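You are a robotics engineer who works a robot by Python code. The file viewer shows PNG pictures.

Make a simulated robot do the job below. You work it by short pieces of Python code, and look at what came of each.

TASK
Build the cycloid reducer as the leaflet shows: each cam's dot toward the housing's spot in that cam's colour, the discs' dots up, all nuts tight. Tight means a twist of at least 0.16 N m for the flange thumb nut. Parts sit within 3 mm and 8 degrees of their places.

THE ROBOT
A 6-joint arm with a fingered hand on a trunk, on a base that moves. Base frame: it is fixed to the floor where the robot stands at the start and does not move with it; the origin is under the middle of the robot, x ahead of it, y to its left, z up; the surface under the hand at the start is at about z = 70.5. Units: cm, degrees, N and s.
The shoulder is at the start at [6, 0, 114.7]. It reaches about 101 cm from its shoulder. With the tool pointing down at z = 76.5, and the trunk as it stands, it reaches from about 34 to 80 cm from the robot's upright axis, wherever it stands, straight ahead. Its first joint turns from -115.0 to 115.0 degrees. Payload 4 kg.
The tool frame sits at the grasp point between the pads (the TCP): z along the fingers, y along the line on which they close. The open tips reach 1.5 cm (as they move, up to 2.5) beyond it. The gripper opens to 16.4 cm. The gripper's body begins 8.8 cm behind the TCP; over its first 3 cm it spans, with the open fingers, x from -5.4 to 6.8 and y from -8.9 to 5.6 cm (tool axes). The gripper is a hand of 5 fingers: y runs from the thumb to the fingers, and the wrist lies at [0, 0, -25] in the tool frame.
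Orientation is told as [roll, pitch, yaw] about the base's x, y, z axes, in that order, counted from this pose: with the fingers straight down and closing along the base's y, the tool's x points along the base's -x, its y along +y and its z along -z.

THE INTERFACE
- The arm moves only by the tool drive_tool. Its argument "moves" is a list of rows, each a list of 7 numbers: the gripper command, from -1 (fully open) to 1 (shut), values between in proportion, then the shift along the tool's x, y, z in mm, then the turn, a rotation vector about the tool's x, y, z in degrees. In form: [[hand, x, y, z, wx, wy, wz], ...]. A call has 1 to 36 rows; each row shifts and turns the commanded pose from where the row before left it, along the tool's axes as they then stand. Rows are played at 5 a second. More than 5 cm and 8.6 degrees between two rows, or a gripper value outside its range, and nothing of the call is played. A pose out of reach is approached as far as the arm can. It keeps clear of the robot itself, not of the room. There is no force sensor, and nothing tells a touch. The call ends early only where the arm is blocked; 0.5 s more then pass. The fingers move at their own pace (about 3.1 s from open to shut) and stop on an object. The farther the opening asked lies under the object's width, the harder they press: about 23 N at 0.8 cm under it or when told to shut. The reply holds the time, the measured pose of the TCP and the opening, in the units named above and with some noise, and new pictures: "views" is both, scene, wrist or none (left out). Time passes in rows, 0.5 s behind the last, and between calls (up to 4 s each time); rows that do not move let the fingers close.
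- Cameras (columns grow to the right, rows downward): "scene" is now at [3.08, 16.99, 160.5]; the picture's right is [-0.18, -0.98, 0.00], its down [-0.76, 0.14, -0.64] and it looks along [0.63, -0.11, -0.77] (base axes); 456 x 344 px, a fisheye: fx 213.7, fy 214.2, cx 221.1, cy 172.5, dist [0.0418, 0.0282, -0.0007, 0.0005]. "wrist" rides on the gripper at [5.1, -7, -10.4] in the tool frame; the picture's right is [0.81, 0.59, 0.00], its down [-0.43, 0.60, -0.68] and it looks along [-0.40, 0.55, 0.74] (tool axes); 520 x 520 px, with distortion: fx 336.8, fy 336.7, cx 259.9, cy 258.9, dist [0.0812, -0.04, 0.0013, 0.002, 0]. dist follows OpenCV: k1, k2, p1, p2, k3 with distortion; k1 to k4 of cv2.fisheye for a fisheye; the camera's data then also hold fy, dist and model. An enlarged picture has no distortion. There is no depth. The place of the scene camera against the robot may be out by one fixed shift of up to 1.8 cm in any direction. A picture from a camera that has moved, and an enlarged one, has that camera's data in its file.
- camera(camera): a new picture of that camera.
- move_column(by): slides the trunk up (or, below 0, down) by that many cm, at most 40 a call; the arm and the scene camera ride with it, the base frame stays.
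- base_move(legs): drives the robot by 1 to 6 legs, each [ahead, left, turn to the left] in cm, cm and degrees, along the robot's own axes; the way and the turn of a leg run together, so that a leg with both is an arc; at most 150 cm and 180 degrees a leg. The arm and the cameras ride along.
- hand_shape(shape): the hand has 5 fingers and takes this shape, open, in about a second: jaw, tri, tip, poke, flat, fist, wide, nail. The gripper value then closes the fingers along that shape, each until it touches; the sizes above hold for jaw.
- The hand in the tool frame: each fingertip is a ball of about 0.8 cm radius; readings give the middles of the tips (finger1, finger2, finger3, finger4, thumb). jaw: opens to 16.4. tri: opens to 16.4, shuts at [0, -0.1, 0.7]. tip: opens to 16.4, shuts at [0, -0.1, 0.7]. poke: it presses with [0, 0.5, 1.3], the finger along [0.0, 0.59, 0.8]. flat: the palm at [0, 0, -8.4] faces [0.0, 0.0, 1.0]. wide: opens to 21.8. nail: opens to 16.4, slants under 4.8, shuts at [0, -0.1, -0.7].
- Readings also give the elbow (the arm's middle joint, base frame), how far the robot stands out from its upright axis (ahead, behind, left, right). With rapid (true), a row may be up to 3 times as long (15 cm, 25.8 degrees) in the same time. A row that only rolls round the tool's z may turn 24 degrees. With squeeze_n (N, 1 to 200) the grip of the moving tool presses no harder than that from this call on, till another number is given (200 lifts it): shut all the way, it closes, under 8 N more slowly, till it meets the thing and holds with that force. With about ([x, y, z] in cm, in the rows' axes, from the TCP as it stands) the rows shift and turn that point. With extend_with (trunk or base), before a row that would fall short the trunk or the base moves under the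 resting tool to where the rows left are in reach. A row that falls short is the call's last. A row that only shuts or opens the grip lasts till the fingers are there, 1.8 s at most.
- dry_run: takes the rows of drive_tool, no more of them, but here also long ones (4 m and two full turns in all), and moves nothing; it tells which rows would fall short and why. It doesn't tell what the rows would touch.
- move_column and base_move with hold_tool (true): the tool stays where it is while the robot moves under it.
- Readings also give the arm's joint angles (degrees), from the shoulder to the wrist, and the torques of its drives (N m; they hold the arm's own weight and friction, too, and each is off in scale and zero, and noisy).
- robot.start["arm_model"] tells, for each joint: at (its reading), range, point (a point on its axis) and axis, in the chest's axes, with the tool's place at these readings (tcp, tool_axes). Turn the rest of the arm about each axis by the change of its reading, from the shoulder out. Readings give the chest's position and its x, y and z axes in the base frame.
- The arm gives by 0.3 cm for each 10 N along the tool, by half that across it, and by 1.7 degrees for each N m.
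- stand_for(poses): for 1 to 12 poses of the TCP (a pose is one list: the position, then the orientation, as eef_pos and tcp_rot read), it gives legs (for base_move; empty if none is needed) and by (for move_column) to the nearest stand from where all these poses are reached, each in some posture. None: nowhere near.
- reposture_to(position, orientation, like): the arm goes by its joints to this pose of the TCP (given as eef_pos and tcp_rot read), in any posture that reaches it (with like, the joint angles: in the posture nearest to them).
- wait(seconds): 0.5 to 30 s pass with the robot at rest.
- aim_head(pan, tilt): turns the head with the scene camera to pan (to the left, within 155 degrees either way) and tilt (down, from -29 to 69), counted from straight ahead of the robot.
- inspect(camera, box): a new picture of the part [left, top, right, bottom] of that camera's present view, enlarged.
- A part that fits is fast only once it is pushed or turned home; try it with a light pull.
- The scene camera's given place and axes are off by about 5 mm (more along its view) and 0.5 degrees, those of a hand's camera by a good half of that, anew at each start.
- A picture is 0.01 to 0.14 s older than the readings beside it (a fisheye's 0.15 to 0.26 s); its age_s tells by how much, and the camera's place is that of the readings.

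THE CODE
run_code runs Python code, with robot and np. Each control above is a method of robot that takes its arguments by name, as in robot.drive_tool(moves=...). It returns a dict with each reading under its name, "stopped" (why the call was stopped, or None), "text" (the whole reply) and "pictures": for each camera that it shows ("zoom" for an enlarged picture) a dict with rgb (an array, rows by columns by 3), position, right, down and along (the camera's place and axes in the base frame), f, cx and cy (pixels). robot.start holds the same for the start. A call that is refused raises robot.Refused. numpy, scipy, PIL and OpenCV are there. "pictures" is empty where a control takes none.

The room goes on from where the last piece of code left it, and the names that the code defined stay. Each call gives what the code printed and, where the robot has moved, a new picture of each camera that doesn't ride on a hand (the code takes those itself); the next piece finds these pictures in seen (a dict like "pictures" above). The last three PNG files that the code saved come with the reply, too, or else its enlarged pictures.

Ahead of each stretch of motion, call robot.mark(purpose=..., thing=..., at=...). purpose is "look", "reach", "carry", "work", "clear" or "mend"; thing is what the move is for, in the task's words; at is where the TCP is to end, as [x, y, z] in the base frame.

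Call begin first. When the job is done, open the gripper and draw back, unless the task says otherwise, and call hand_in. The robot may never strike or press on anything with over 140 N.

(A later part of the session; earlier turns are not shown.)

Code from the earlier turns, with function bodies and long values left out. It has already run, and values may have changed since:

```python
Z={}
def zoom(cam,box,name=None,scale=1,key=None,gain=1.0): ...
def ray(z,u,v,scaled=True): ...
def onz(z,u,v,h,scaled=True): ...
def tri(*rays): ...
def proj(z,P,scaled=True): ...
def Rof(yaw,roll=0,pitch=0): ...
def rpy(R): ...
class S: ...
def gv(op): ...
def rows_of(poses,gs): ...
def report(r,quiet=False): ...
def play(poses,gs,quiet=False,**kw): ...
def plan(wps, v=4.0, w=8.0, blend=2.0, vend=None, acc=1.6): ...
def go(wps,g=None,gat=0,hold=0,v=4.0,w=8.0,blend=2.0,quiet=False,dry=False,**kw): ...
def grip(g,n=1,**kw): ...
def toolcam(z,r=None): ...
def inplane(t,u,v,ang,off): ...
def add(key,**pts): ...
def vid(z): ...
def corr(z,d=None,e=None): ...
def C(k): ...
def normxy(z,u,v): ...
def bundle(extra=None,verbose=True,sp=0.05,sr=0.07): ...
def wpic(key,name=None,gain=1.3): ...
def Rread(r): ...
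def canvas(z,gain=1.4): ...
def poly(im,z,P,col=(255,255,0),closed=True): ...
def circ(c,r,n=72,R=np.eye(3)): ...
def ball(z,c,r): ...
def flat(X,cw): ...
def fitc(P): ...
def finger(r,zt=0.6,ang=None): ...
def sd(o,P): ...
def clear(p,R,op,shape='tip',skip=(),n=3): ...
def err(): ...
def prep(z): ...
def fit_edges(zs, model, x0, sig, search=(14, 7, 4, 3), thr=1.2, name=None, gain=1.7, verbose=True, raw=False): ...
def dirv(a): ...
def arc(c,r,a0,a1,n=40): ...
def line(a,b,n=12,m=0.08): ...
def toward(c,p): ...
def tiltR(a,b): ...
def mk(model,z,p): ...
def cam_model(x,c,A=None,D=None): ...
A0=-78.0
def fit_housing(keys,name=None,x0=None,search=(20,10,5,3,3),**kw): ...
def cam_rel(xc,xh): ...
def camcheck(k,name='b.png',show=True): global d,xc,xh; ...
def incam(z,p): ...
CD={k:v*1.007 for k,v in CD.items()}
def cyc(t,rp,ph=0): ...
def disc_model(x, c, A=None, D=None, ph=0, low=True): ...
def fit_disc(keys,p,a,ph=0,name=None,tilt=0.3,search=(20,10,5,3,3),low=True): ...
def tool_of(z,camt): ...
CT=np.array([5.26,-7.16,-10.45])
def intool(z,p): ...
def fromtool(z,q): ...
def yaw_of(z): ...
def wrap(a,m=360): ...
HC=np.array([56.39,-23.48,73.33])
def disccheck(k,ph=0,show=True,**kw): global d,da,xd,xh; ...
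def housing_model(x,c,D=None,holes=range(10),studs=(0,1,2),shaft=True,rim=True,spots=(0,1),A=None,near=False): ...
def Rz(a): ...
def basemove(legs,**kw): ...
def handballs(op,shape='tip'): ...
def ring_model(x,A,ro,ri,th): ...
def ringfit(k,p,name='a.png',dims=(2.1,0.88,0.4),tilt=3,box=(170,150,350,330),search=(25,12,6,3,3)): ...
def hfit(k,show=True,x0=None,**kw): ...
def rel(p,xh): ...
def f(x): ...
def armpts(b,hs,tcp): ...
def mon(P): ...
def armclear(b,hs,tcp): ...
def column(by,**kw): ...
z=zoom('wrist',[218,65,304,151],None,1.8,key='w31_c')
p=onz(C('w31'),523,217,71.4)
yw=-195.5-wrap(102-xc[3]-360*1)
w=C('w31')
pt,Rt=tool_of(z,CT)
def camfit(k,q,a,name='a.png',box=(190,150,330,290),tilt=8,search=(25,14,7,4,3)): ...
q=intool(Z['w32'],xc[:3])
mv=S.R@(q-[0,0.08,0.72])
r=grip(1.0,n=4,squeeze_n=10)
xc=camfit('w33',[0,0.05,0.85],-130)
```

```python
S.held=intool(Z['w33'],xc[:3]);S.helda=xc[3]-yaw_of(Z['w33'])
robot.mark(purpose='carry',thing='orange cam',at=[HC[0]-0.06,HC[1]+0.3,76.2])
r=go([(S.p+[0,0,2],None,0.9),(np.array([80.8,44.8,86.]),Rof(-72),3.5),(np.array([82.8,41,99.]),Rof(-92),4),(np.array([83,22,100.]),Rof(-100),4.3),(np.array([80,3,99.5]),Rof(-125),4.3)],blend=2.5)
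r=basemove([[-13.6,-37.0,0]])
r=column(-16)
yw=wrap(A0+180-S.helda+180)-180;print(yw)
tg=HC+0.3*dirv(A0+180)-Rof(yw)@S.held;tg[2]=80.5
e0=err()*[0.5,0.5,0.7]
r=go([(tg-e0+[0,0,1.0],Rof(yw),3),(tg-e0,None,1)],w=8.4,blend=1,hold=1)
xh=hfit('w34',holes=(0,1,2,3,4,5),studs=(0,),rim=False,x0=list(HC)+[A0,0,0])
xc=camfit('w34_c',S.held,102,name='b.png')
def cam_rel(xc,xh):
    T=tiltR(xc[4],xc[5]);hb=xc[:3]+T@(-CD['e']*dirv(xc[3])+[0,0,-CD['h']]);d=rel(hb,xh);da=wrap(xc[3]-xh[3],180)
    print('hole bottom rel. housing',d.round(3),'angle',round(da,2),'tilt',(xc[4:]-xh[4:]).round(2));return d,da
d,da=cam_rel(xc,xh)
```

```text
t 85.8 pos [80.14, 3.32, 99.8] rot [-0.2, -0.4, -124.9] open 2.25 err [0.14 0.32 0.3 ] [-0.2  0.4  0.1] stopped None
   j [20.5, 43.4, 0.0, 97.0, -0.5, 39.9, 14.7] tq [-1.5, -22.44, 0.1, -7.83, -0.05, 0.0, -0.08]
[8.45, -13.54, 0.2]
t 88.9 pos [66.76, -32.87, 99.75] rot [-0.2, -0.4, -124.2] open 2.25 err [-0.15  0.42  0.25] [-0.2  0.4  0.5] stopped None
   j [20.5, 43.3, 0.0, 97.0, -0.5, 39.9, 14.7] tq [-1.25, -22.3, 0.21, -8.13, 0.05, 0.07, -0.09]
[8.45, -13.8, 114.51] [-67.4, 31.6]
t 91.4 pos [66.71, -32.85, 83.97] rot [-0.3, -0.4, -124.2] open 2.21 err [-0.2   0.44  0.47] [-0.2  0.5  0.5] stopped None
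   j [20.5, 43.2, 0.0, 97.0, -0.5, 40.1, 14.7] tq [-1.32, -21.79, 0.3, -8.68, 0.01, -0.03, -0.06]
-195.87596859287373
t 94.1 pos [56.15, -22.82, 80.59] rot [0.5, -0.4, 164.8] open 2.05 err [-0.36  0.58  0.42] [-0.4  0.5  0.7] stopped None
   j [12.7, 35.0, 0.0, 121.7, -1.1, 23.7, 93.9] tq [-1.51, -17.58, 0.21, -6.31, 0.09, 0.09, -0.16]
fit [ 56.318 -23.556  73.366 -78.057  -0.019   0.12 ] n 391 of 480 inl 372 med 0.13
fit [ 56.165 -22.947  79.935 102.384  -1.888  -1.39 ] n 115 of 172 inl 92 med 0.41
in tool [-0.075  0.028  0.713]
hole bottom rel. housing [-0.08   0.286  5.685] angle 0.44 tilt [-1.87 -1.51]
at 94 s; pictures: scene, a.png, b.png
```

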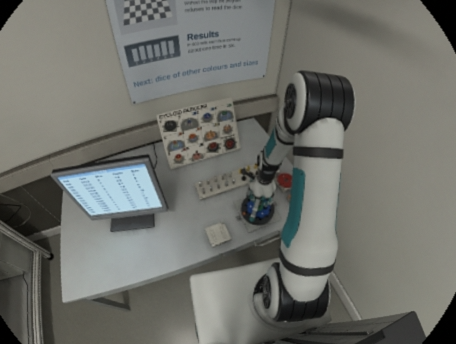

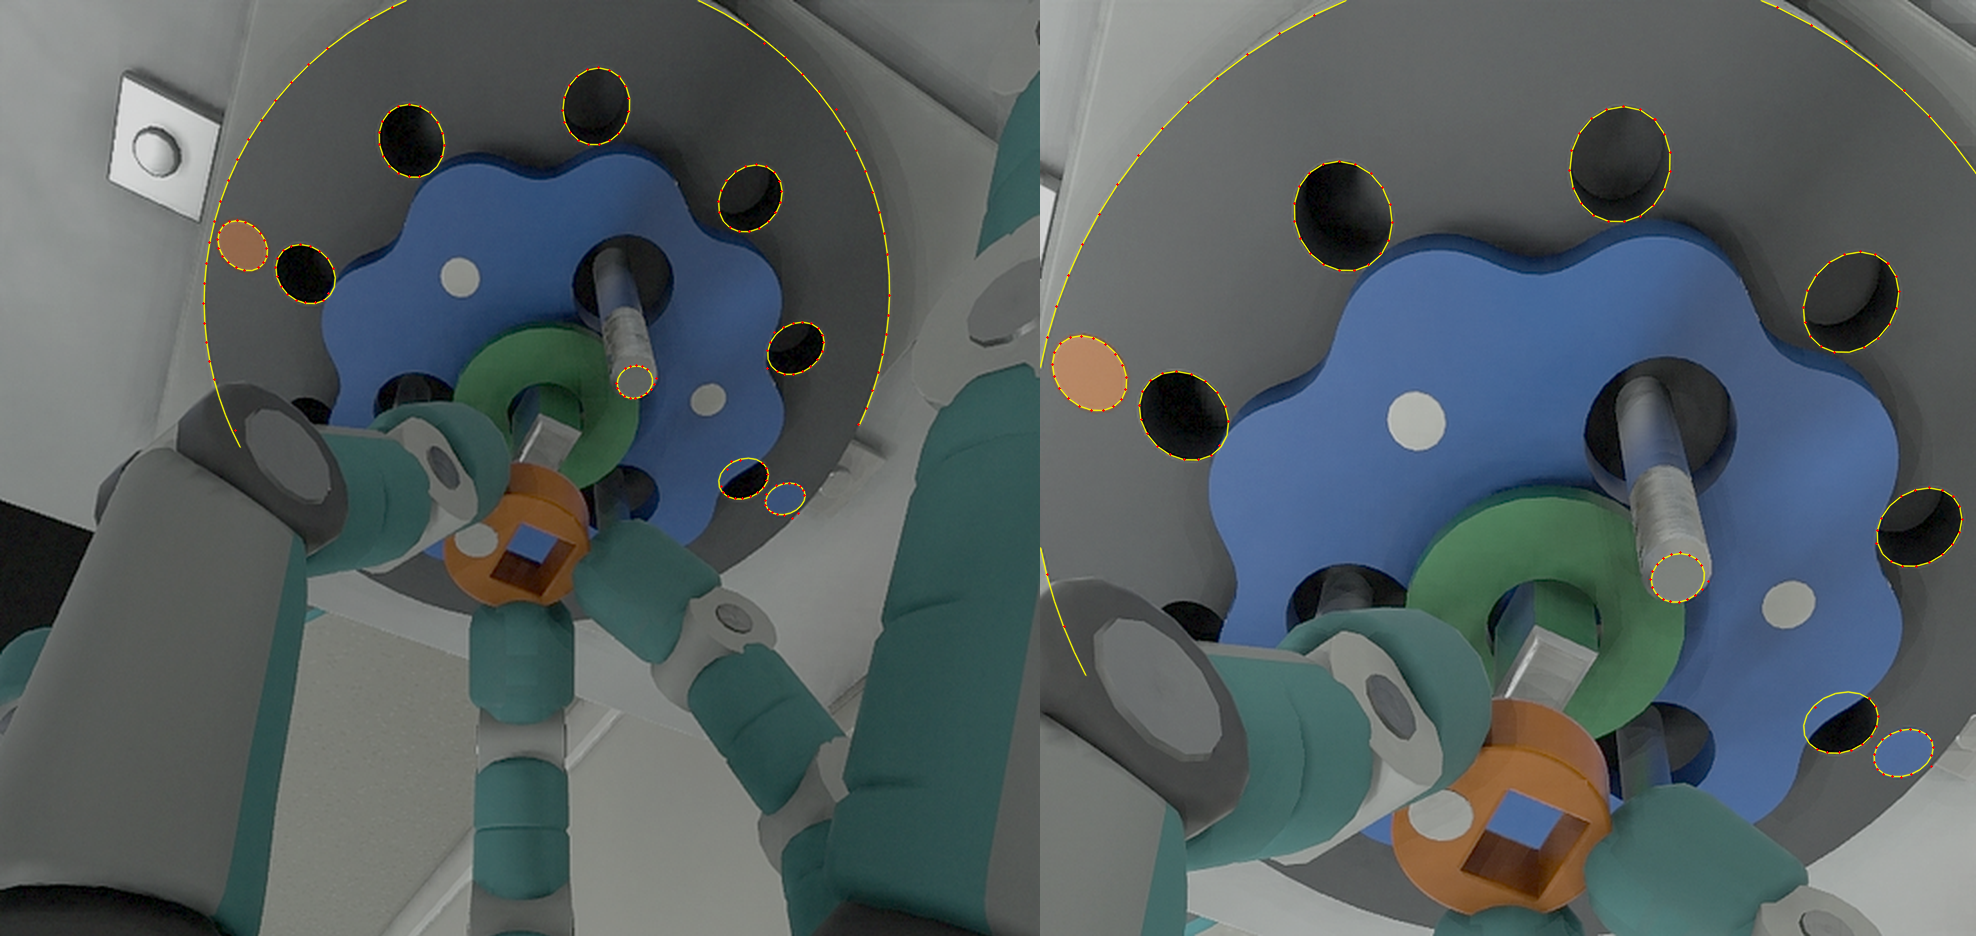

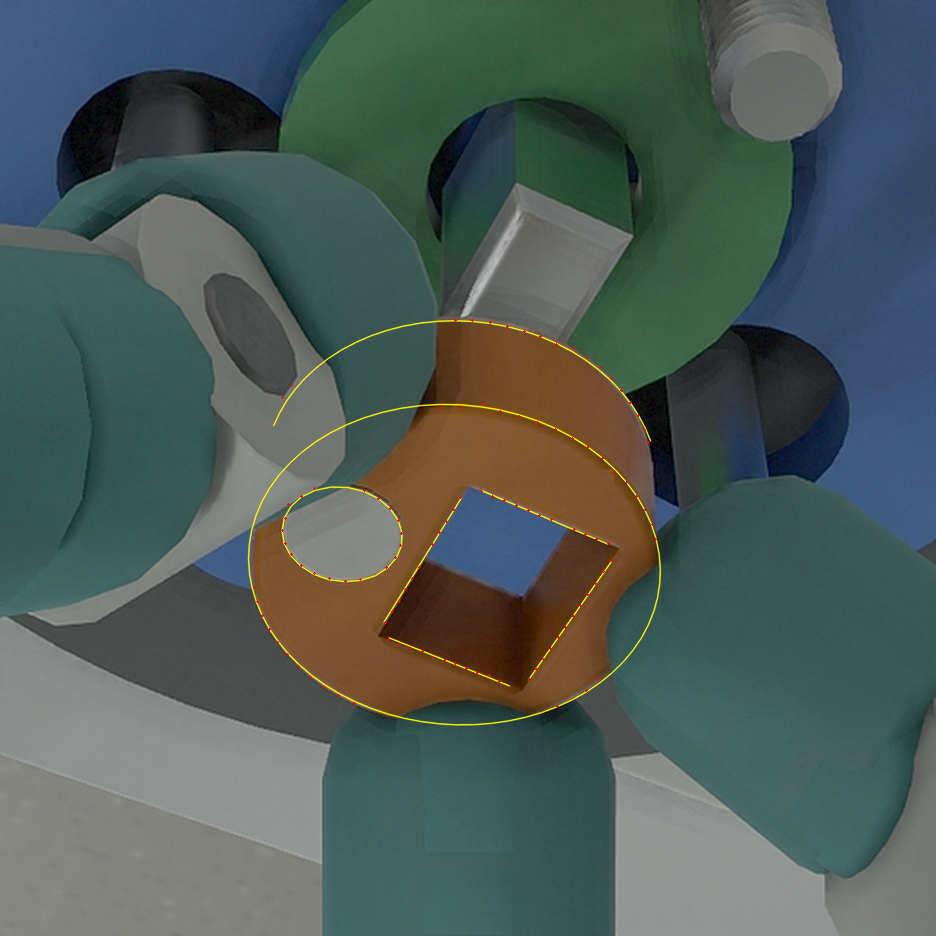

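```python
def cam_model(x,c,A=None,D=None):
    D=D or CD;e=dirv(x[3]);f=dirv(x[3]+90);h=-D['e']*e
    q=[h+D['a']*a*e+D['b']*b*f for a,b in((1,1),(-1,1),(-1,-1),(1,-1))]
    L=[arc([0,0,0],D['r'],A+70,A+290,60),arc([0,0,-D['h']],D['r'],A-70,A+70,30)]+[line(q[i-1],q[i],16) for i in range(4)]
    for i,an in enumerate((0,90,180,270)):
        if np.cos(np.radians(cam_model.a0+an-A))<-0.25:
            a,b=q[i-1],q[i];far=a if (a-b)@dirv(A)<0 else b;oth=b if far is a else a
            L.append(line(far-[0,0,D['h']],far+0.55*(oth-far)-[0,0,D['h']],12))
    T=tiltR(x[4],x[5]);return [P@T.T+x[:3] for P in L]
def camfit(k,q,a,name='a.png',box=(190,150,330,290),tilt=8,search=(25,14,7,4,3),new=True):
    z=zoom('wrist',box,None,1.8,key=k) if new else Z[k];p=fromtool(z,q);cam_model.a0=a
    x=fit_edges(z,mk(cam_model,z,p),list(p)+[a,0,0],[1,1,1,10,tilt,tilt],name=name,search=search);print('in tool',intool(z,x[:3]));return x
camfit('w32',[-0.04,0.18,2.6],-129.5,new=False,name=None,search=(8,4,3))
camfit('w33',S.held,-129.5,new=False,name=None,search=(8,4,3))
xc=camfit('w34_c',S.held,102,name='b.png',new=False,search=(8,4,3));d,da=cam_rel(xc,xh)
print(rpy(tool_of(Z['w34_c'],CT)[1]))
```

```text
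fit [  80.794   45.409   71.349 -129.224    0.118    1.407] n 164 of 178 inl 128 med 0.41
in tool [-0.042  0.196  2.622]
fit [  80.519   45.374   71.596 -128.846    0.632    4.206] n 122 of 178 inl 94 med 0.51
in tool [ 0.01  -0.089  0.474]
fit [ 56.199 -22.922  79.999 102.879   0.116  -1.337] n 116 of 178 inl 102 med 0.3
in tool [-0.05  -0.004  0.648]
hole bottom rel. housing [-0.044  0.342  5.738] angle 0.94 tilt [ 0.13 -1.46]
[  0.368  -0.661 164.585]
at 94 s; pictures: b.png
```

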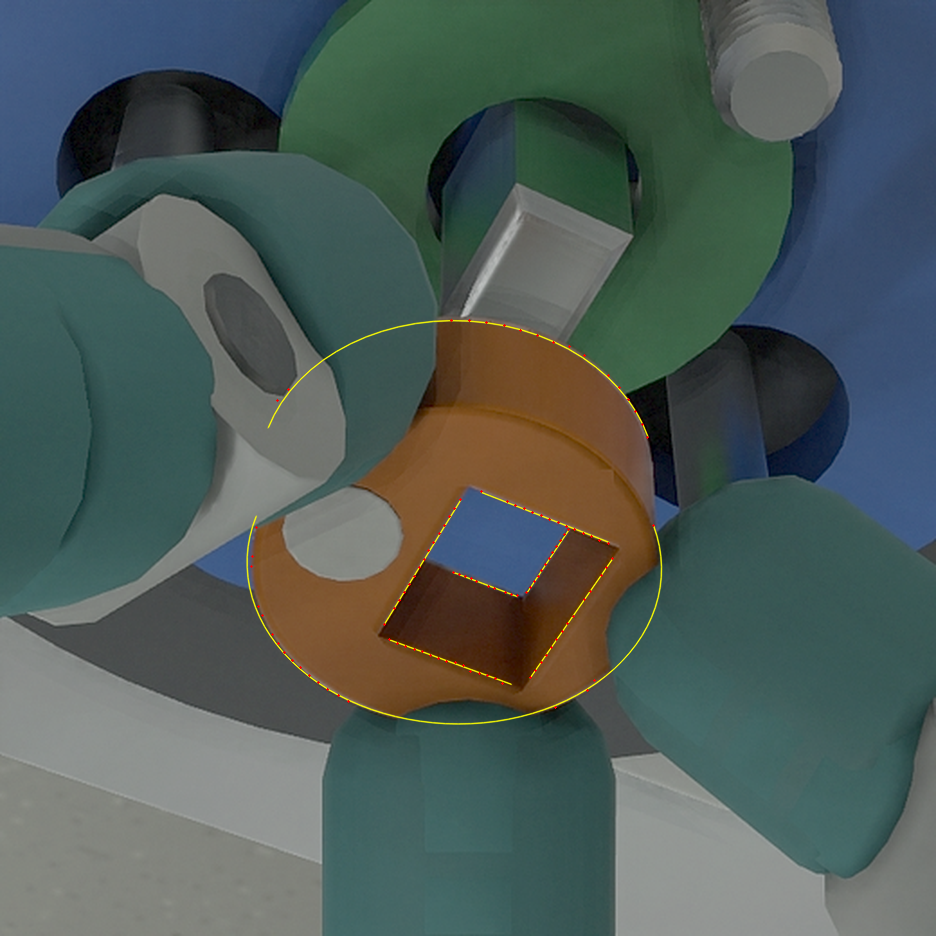

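```python
def sync(lag=(0,0,0.2)):
    S.R=Rread(S.last);S.p=np.array(S.last['eef_pos'])-lag
sync();d=np.array([-0.06,0.32,5.72])
Rn=Rof(rpy(S.R)[2]-0.6)
r=go([(S.p+[-0.85*d[0],-0.85*d[1],-0.8],Rn,1.0),(S.p+[-0.85*d[0],-0.85*d[1],3.15-d[2]],None,1.0)],blend=0.4,hold=0)
xh=hfit('w35',holes=(1,2,3,4,5),rim=False,show=False)
xc=camfit('w35_c',[-0.06,0.015,0.68],102,name='b.png',search=(8,4,3));d,da=cam_rel(xc,xh)
```

```text
t 95.0 pos [56.35, -23.28, 78.02] rot [-0.1, 0.1, 163.9] open 2.05 err [ 0.15 -0.19  0.2 ] [ 0.1 -0.1 -0.3] stopped None
   j [13.5, 39.0, 0.0, 120.6, 0.2, 20.4, 93.0] tq [-1.04, -18.92, 0.33, -5.27, 0.11, -0.09, -0.12]
fit [ 56.466 -23.471  73.327 -78.005  -0.008   0.099] n 375 of 520 inl 354 med 0.13
fit [ 56.406 -23.184  77.332 101.775  -0.152  -1.813] n 117 of 178 inl 95 med 0.3
in tool [-0.066  0.021  0.687]
hole bottom rel. housing [ 0.024 -0.009  3.112] angle -0.22 tilt [-0.14 -1.91]
at 95 s; pictures: scene, b.png
```

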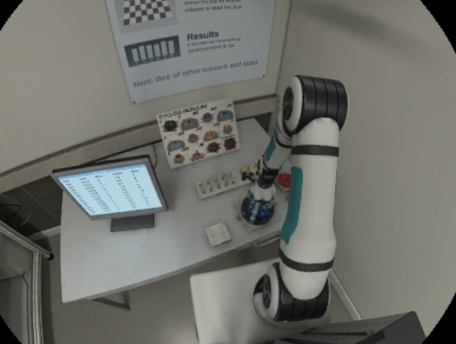

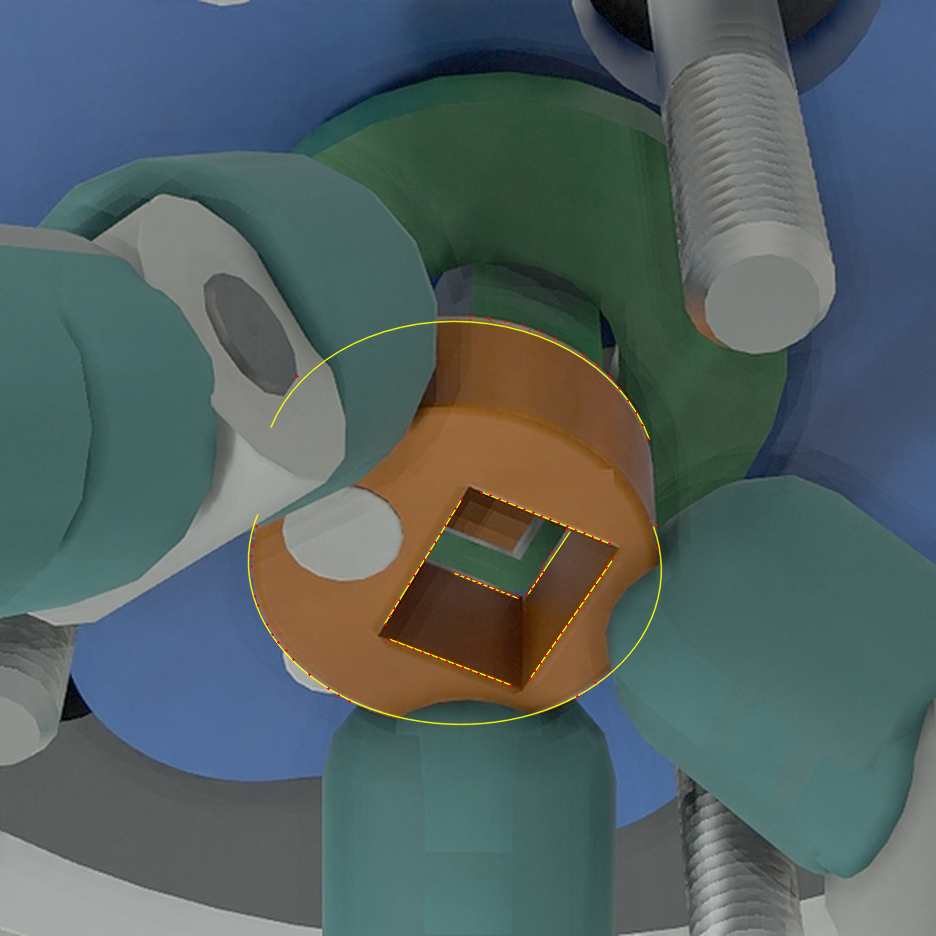

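```python
r=go([(S.p+[-0.02,0.005,2.4-d[2]],None,0.3)])
xh=hfit('w36',holes=(1,2,3,4),rim=False,show=False)
xc=camfit('w36_c',[-0.06,0.015,0.68],102,name='b.png',search=(8,4,3));d,da=cam_rel(xc,xh)
```

```text
t 95.9 pos [56.34, -23.29, 77.37] rot [-0.1, 0.1, 163.9] open 2.12 err [ 0.16 -0.2   0.26] [ 0.1 -0.1 -0.3] stopped None
   j [13.5, 39.9, 0.0, 120.4, 0.3, 19.6, 92.9] tq [-1.07, -17.47, 0.24, -4.62, -0.03, 0.04, -0.08]
fit [ 56.41  -23.621  73.238 -77.968   0.027   0.096] n 326 of 480 inl 310 med 0.14
fit [ 56.373 -23.295  76.672 102.189  -0.687  -3.748] n 113 of 178 inl 89 med 0.36
in tool [-0.036 -0.048  0.633]
hole bottom rel. housing [0.08  0.025 2.547] angle 0.16 tilt [-0.71 -3.84]
at 96 s; pictures: scene, b.png
```

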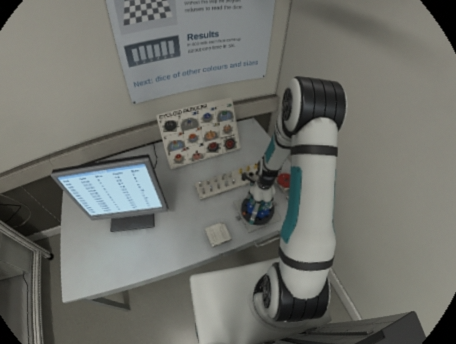

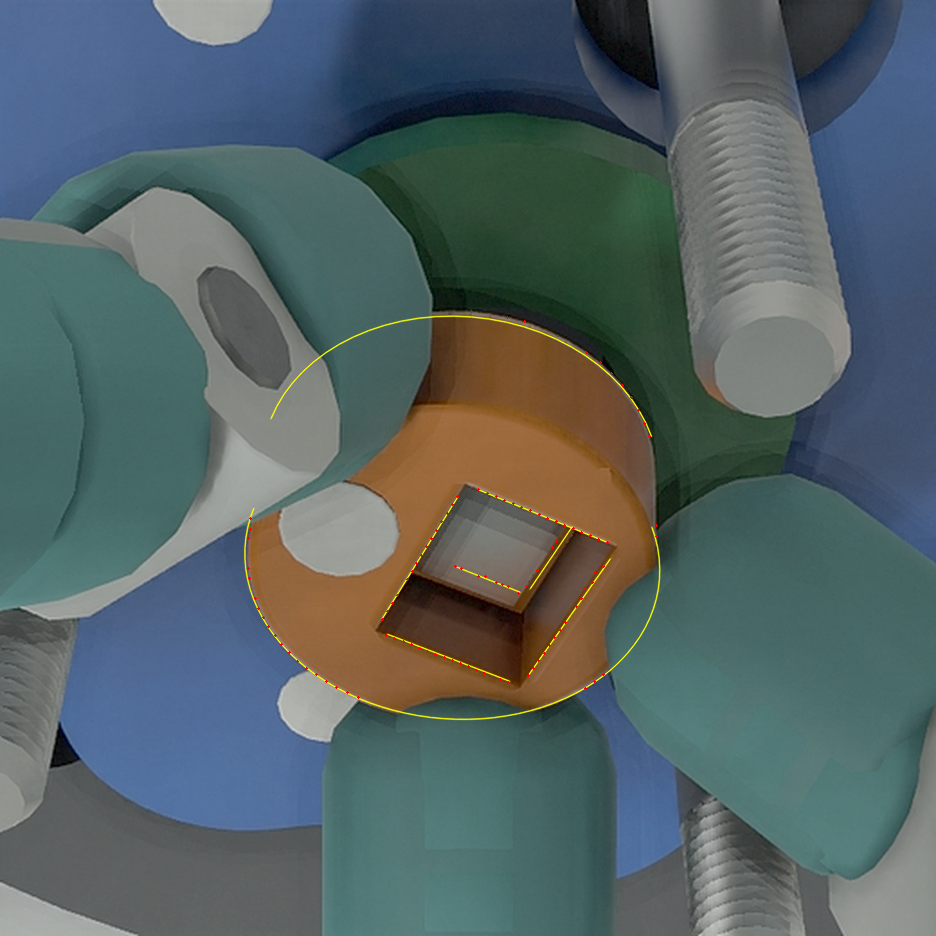

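```python
r=go([(S.p+[0.01,0.04,-0.6],None,0.3)]);z=zoom('wrist',[190,150,330,290],'a.png',1.8,gain=1.6)
xh=hfit('w37',holes=(1,2,3,4),rim=False,show=False);print('tool',rel(tool_of(Z['w37_h'],CT)[0],xh))
```

```text
t 96.8 pos [56.24, -23.22, 76.65] rot [-0.2, 0.2, 163.8] open 2.11 err [ 0.05 -0.17  0.14] [ 0.1 -0.2 -0.4] stopped None
   j [13.5, 40.8, 0.0, 120.1, 0.3, 18.9, 92.8] tq [-0.09, -16.94, 0.2, -3.15, -0.18, 0.63, -0.12]
fit [ 56.44  -23.466  73.345 -77.97   -0.101   0.053] n 296 of 480 inl 281 med 0.16
tool [-0.04   0.272  3.446]
at 97 s; pictures: scene, a.png
```

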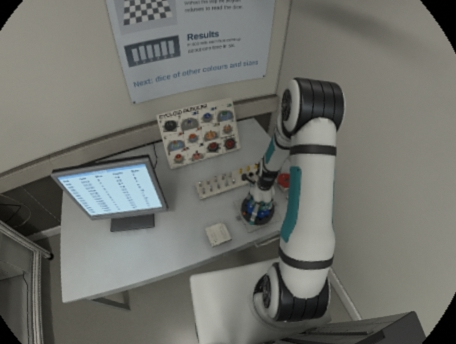

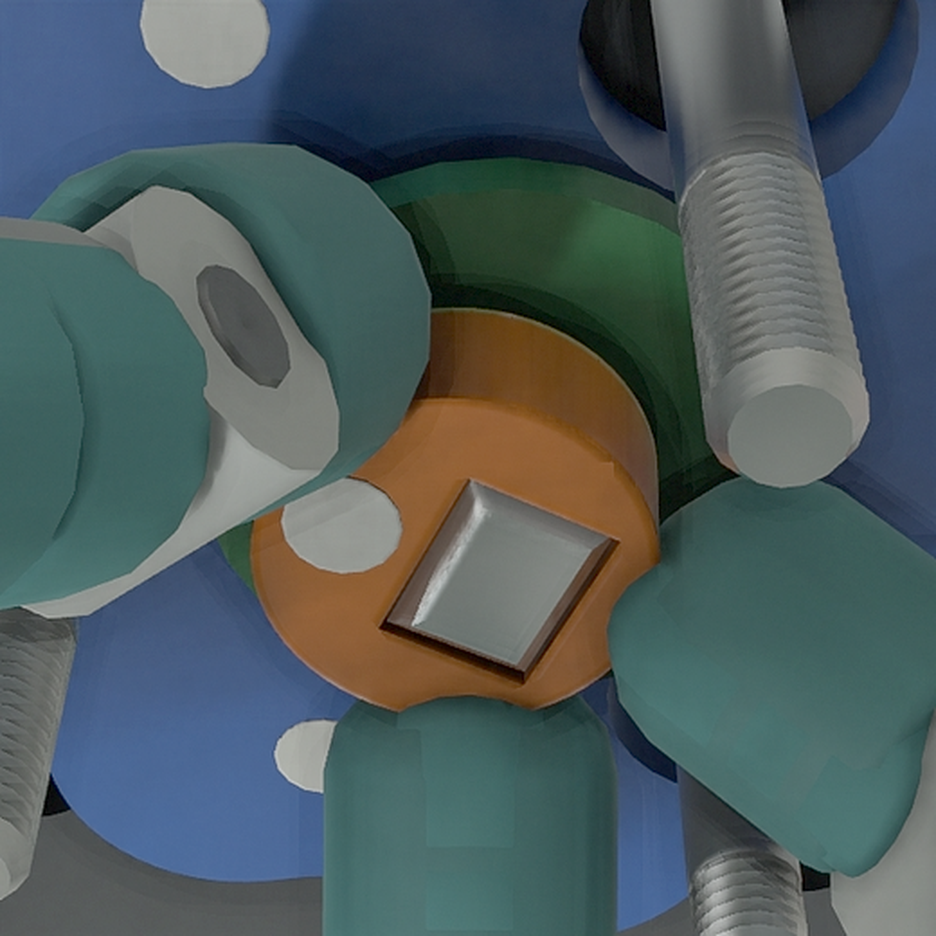

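```python
r=go([(S.p+[0.06,0.04,-0.6],None,0.3)]);z=zoom('wrist',[190,150,330,290],'a.png',1.8,gain=1.6)
xh=hfit('w38',holes=(1,2,3,4),rim=False,show=False);print('tool',rel(tool_of(Z['w38_h'],CT)[0],xh))
```

```text
t 97.8 pos [56.32, -23.03, 76.45] rot [0.0, 0.0, 163.8] open 2.12 err [ 0.07 -0.02  0.54] [ 0.   0.  -0.4] stopped None
   j [13.4, 41.6, 0.0, 119.5, -0.1, 19.1, 93.4] tq [-2.26, -15.02, 0.14, -5.06, 0.05, -0.47, -0.07]
fit [ 56.35  -23.539  73.427 -77.956  -0.083   0.127] n 289 of 480 inl 276 med 0.14
tool [0.004 0.292 3.101]
at 98 s; pictures: scene, a.png
```

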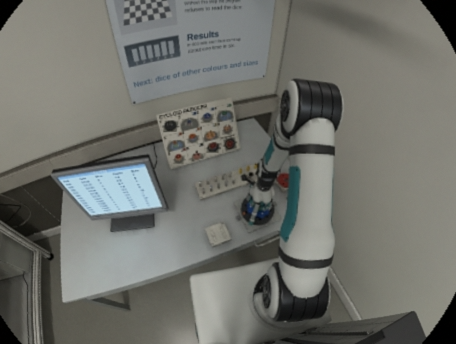

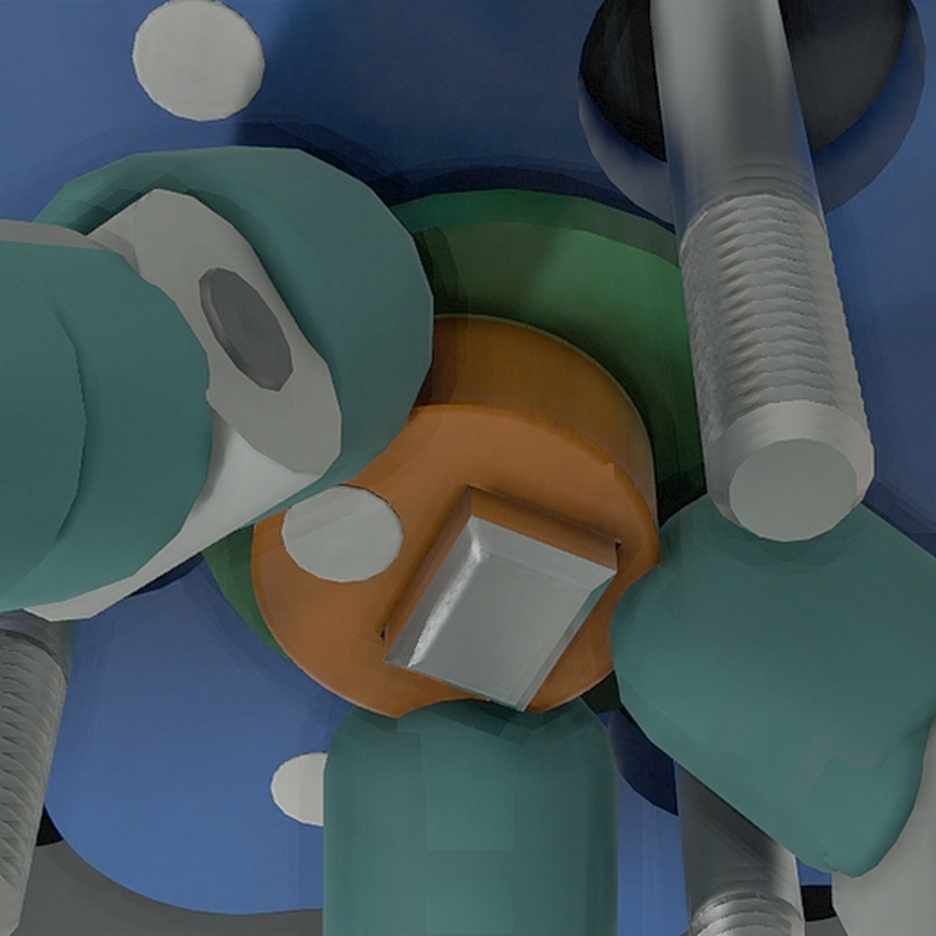

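```python
robot.mark(purpose='clear',thing='orange cam',at=[S.p[0],S.p[1],80.5])
r=play([(S.p+[0,0,0.2],S.R.copy())]*3,[gv(3.6)]*3,squeeze_n=200,quiet=True)
r=go([(S.p+[0,0,4.6],None,2.0)])
xh=hfit('w39',holes=(0,1,2,3,4,5),studs=(0,),rim=False,show=False)
z=zoom('wrist',[190,120,330,260],None,1.8,key='w39_c');p=xh[:3]+0.3*dirv(102)+[0,0,2.2];A=toward(corr(z),p)
xc=fit_edges(z,lambda x,c:[arc(x[:3],1.3,0,360,70),arc(x[:3]-[0,0,0.9],1.3,A-70,A+70,30)],list(p),[.05,.05,1],search=(10,6,4,3),name='b.png');print('cam top',rel(xc,xh)-0.3*dirv(102))
zoom('wrist',[235,185,385,335],None,1.8)
xd=fit_disc(['w21_o'],[56.95,-45.65,73.45],16,ph=180,name='c.png',search=(14,8,4,3));od=xd.copy()
```

```text
t 100.3 pos [56.36, -23.13, 80.97] rot [-0.1, 0.1, 163.9] open 3.53 err [ 0.11 -0.12  0.26] [ 0.1 -0.1 -0.3] stopped None
   j [13.4, 34.5, 0.0, 121.8, 0.1, 23.6, 93.1] tq [-0.79, -18.05, -0.12, -6.12, 0.02, 0.08, -0.11]
fit [ 56.279 -23.688  73.479 -78.018  -0.097   0.093] n 374 of 480 inl 352 med 0.13
fit [ 56.276 -23.387  75.918] n 76 of 100 inl 69 med 0.33
cam top [0.055 0.004 2.44 ]
fit [ 57.068 -45.573  73.661  17.113  -0.153   0.046] n 253 of 411 inl 251 med 0.13
at 100 s; pictures: scene, b.png, c.png
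```

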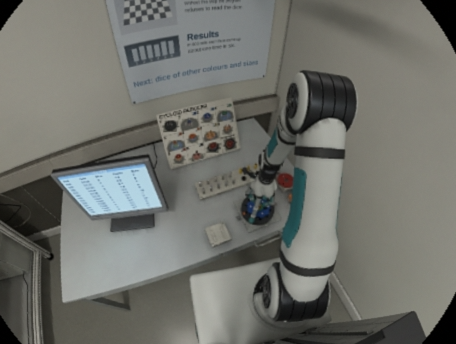

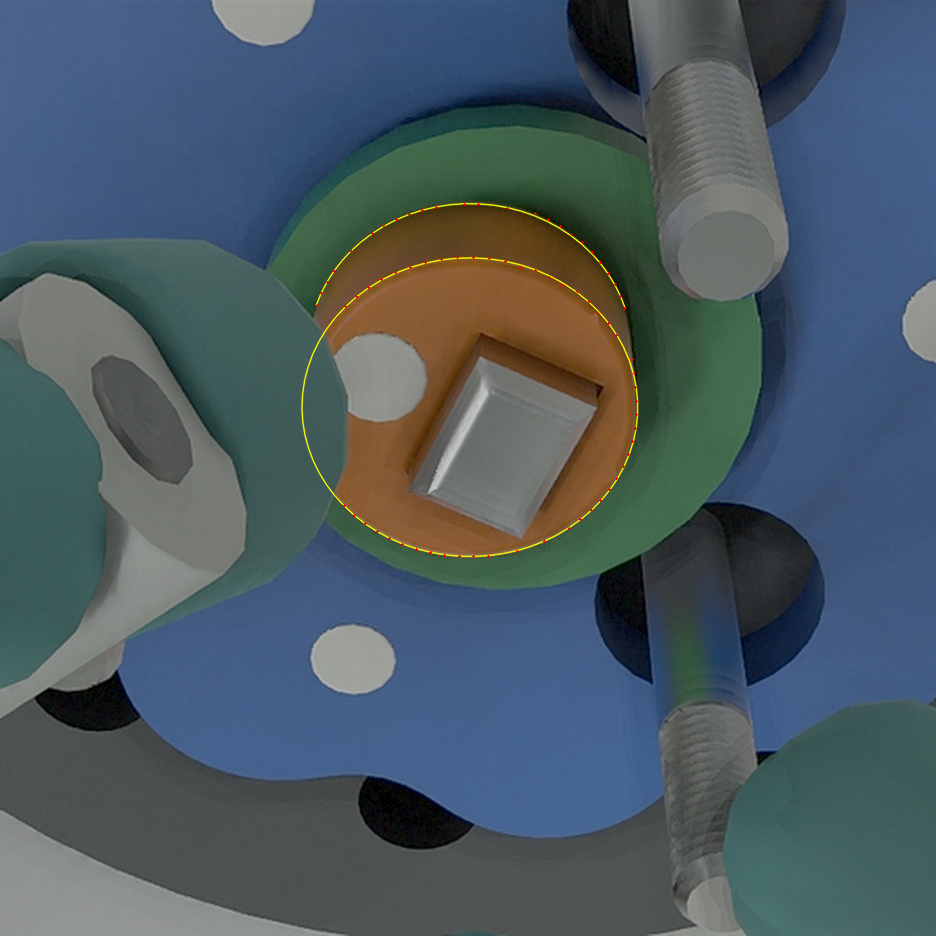

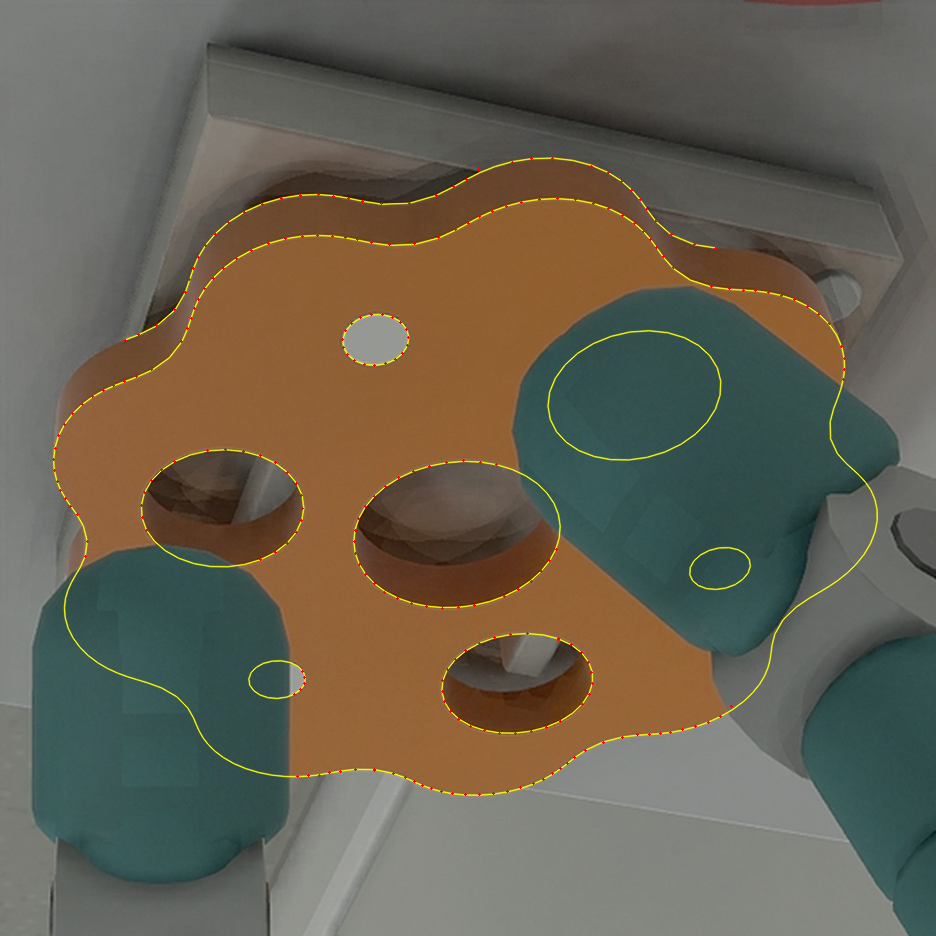

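```python
pt=rel(tool_of(Z['w39_h'],CT)[0],xh);print(pt)
tg=0.3*dirv(102)-S.R@[0,0.05,0];mv=tg-pt;mv[2]=3.55-pt[2]
robot.mark(purpose='work',thing='orange cam',at=list(S.p+mv))
r=go([(S.p+mv+[0,0,0.9],None,1.5),(S.p+mv,None,0.4)],g=gv(1.9),blend=0.1,hold=1);print(r['fingertips'])
xh=hfit('w40',holes=(1,2,3,4),rim=False,show=False);print('tool',rel(tool_of(Z['w40_h'],CT)[0],xh))
z=zoom('wrist',[190,150,330,290],None,1.8,key='w40_c');p=xh[:3]+0.3*dirv(102)+[0,0,2.25];A=toward(corr(z),p)
xc=fit_edges(z,lambda x,c:[arc(x[:3],1.3,0,360,70),arc(x[:3]-[0,0,0.9],1.3,A-70,A+70,30)],list(p),[.02,.02,1],search=(10,6,4,3),name='b.png');print('cam top',rel(xc,xh)-0.3*dirv(102))
```

```text
[0.012 0.355 7.568]
t 102.0 pos [56.48, -23.26, 77.2] rot [-0.1, 0.2, 163.9] open 1.81 err [ 0.29 -0.24  0.51] [ 0.  -0.2 -0.3] stopped None
   j [13.4, 40.3, 0.0, 120.0, 0.1, 19.5, 93.2] tq [-1.6, -16.0, 0.22, -4.28, -0.03, 0.05, -0.02]
[[11.2, -3.68, -1.08], [1.13, 1.48, 0.73], [-0.86, 1.21, 0.48], [-10.94, -3.54, -0.72], [-0.03, -1.83, 0.72]]
fit [ 56.426 -23.54   73.334 -78.013  -0.06   -0.001] n 328 of 480 inl 309 med 0.14
tool [0.038 0.276 3.829]
fit [ 56.456 -23.148  75.801] n 46 of 100 inl 38 med 0.42
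cam top [0.092 0.096 2.468]
at 102 s; pictures: scene, b.png
```

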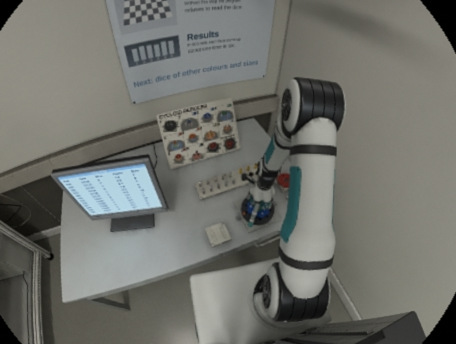

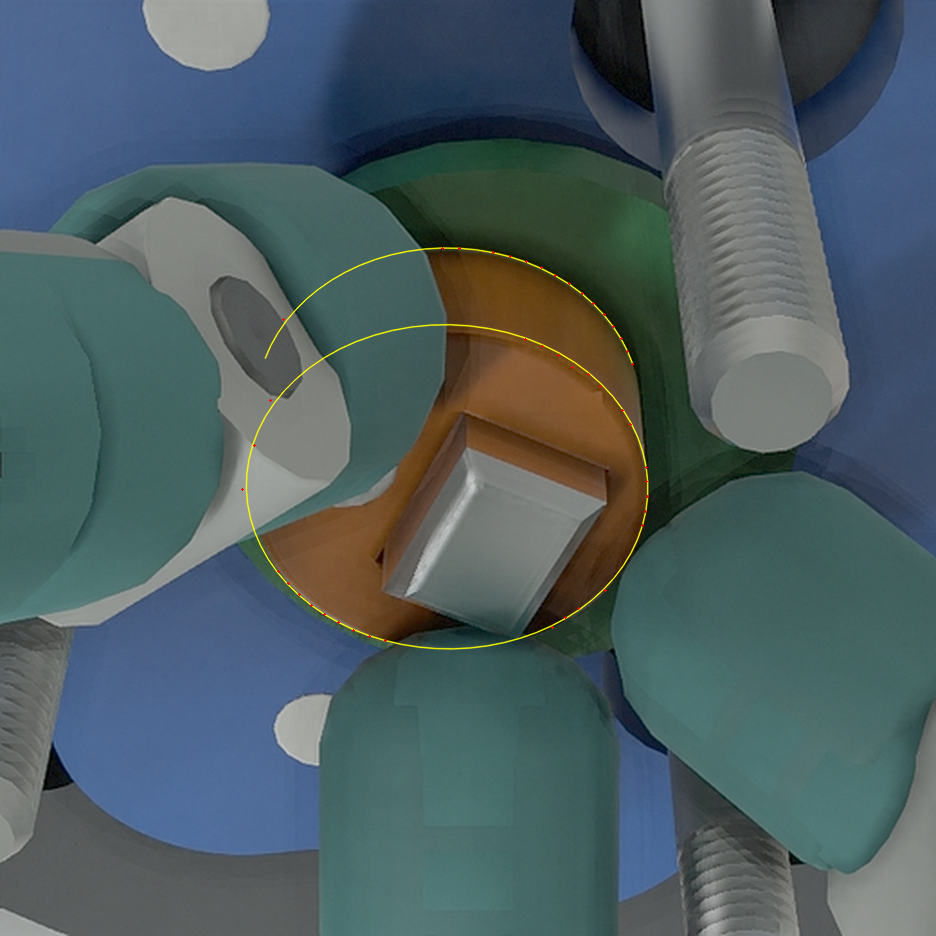

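```python
def heightat(c,u,v,pxy):
    o,dd=ray(c,u,v);t=(np.array(pxy[:2])-o[:2])@dd[:2]/(dd[:2]@dd[:2]);p=o+t*dd;return p[2],np.linalg.norm(p[:2]-pxy[:2])
cor=lambda xh,s,t,a=0.5,b=0.65:xh[:3]+s*a*dirv(xh[3])+t*b*dirv(xh[3]+90)
c=C('w40_c')
for q,q2,s in (((467,447),(465,415),-1),((607,503),(607,470),1)):
    print(np.array(heightat(c,*q,cor(xh,s,1)))-[xh[2],0],np.array(heightat(c,*q2,cor(xh,s,1,.524,.676)))-[xh[2],0])
x39=np.array([56.279,-23.688,73.479,-78.018]);c=C('w39_c')
for q,q2,s in (((480,358),(483,336),-1),((597,405),(603,386),1)):
    print(np.array(heightat(c,*q,cor(x39,s,1)))-[x39[2],0],np.array(heightat(c,*q2,cor(x39,s,1,.524,.676)))-[x39[2],0])
```

```text
[2.679 0.009] [2.38  0.006]
[2.68  0.002] [2.34  0.017]
[2.695 0.009] [2.421 0.042]
[2.624 0.003] [2.363 0.026]
at 102 s; pictures: none, as the robot has not moved
```

```python
yw=-213;pk=od[:3]+0.3*dirv(yw-90)+[-0.05,0.05,0]
robot.mark(purpose='reach',thing='orange disc',at=[pk[0],pk[1],73.9])
e0=np.array([0.1,-0.1,0.2])
wp=[(S.p+[0,0,4.2],None,2),(S.p+[0.3,-11,4.6],Rof(-205),3),(np.r_[pk[:2],80.0]-e0,Rof(yw),3),(np.r_[pk[:2],76.3]-e0,Rof(yw),2)]
r=go(wp,g=gv(11.6),gat=0.9,blend=1.5);print(r['fingertips'])
z=zoom('wrist',[130,60,390,320],None,1.8,key='w41_d')
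xd=fit_disc(['w41_d'],od[:3],17.1,ph=180,name='a.png');print(intool(z,xd[:3]))
```

```text
t 105.1 pos [57.11, -45.57, 76.29] rot [-0.3, -0.2, 147.0] open 11.41 err [ 0.03 -0.4   0.19] [ 0.4  0.  -0. ] stopped None
   j [37.3, 50.1, 0.0, 99.6, 0.6, 30.4, 85.6] tq [-0.65, -22.55, 0.16, -6.95, -0.02, -0.1, -0.13]
[[11.2, -3.68, -1.08], [3.81, 5.38, 0.68], [-3.86, 5.28, 0.65], [-11.2, -3.55, -1.02], [0.06, -6.61, 0.7]]
fit [ 57.089 -45.259  73.439  17.028  -0.011   0.061] n 396 of 411 inl 393 med 0.14
[-0.247  0.002  2.703]
at 105 s; pictures: scene, a.png
```

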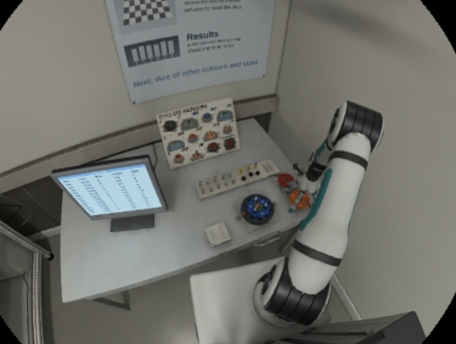

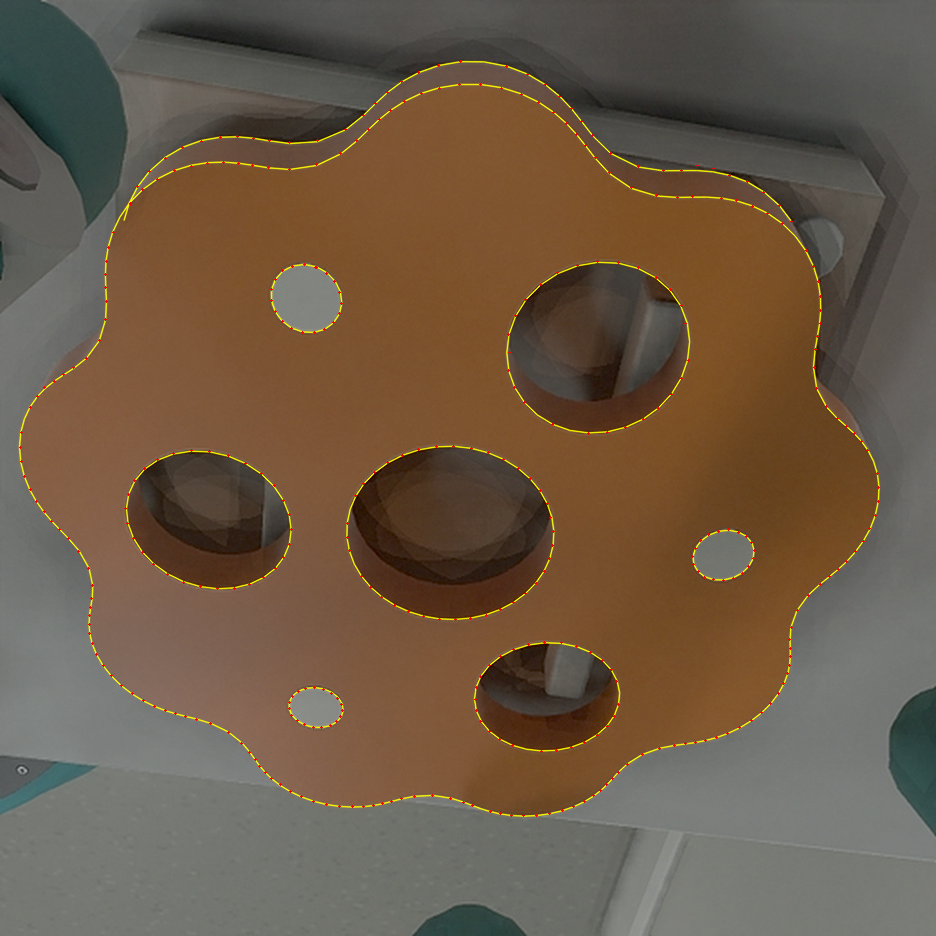

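```python
q=intool(z,xd[:3]);mv=S.R@(q-[-0.05,0.2,0.48])
r=go([(S.p+[mv[0],mv[1],-1.0],None,1.0),(S.p+mv,None,1.0)],blend=0.4,quiet=True)
r=grip(1.0,n=2,squeeze_n=10);print(r['fingertips'])
z=zoom('wrist',[110,70,410,370],None,1.8,key='w42_d')
xd=fit_disc(['w42_d'],fromtool(z,[-0.05,0.2,0.48]),17.0,ph=180,name='a.png',tilt=3);print(intool(z,xd[:3]),xd[3]-yaw_of(z))
```

```text
t 107.6 pos [57.12, -45.03, 73.8] rot [-0.3, -0.1, 147.0] open 9.8 err [ 0.1  -0.13 -0.08] [ 0.3 -0.1 -0. ] stopped None
   j [37.0, 52.8, 0.0, 98.8, 0.7, 28.4, 85.9] tq [-1.26, -22.92, 0.23, -6.7, 0.11, 0.02, -0.09]
[[10.7, -3.49, -0.55], [3.28, 4.39, 0.61], [-3.44, 4.63, 0.71], [-10.65, -3.5, -0.52], [0.01, -5.83, 0.74]]
fit [ 57.013 -45.317  73.588  17.215  -0.053   0.04 ] n 347 of 411 inl 342 med 0.13
[-0.046  0.253  0.466] -129.70253699430606
at 108 s; pictures: scene, a.png
```

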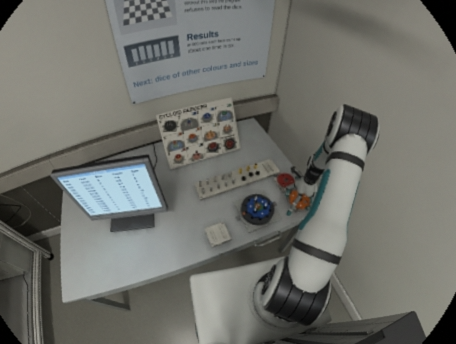

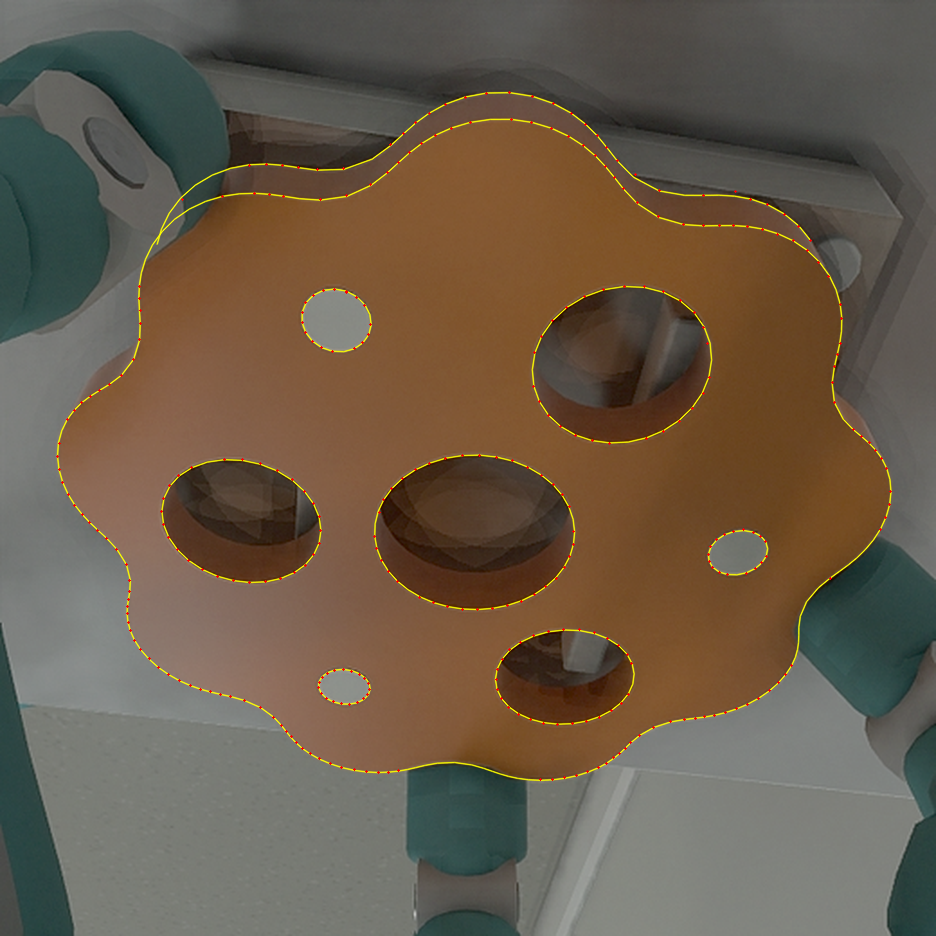

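```python
S.held=intool(z,xd[:3]);S.helda=xd[3]-120-yaw_of(z)
yw=wrap(A0-S.helda+180)-180;print(yw)
HC=np.array([56.40,-23.52,73.35])
tg=HC+0.3*dirv(A0+180)-Rof(yw)@S.held;tg[2]=80.5
robot.mark(purpose='carry',thing='orange disc',at=[tg[0],tg[1],76.0])
e0=np.array([0.1,-0.25,0.1])
r=go([(S.p+[0,0,1.5],None,0.8),(np.r_[S.p[:2]+[0,3],80.9],Rof(-208),3),(tg-e0+[0,0,0.3],Rof(yw),3.5),(tg-e0,None,1)],blend=1.5,hold=1)
disccheck('w43',ph=180,holes=(2,3,4),studs=(),spots=(),rim=False,near=True)
```

```text
-188.297463005694
t 110.6 pos [56.15, -22.75, 80.55] rot [-0.1, 0.1, 171.3] open 10.85 err [-0.17 -0.02  0.15] [ 0.1 -0.1 -0.4] stopped None
   j [13.2, 35.0, 0.0, 122.0, 0.7, 22.9, 85.3] tq [-0.77, -18.91, 0.12, -6.12, 0.1, 0.05, -0.11]
fit [ 56.283 -23.203  79.961 -78.038  -0.162  -0.206] n 350 of 411 inl 347 med 0.15
fit [ 56.463 -23.565  73.256 -77.938   0.074  -0.062] n 172 of 240 inl 162 med 0.12
disc bottom off [-0.108  0.074  5.905] angle -0.1 tilt [-0.24 -0.14] held [-0.063  0.274  0.471]
at 111 s; pictures: scene, b.png, a.png
```

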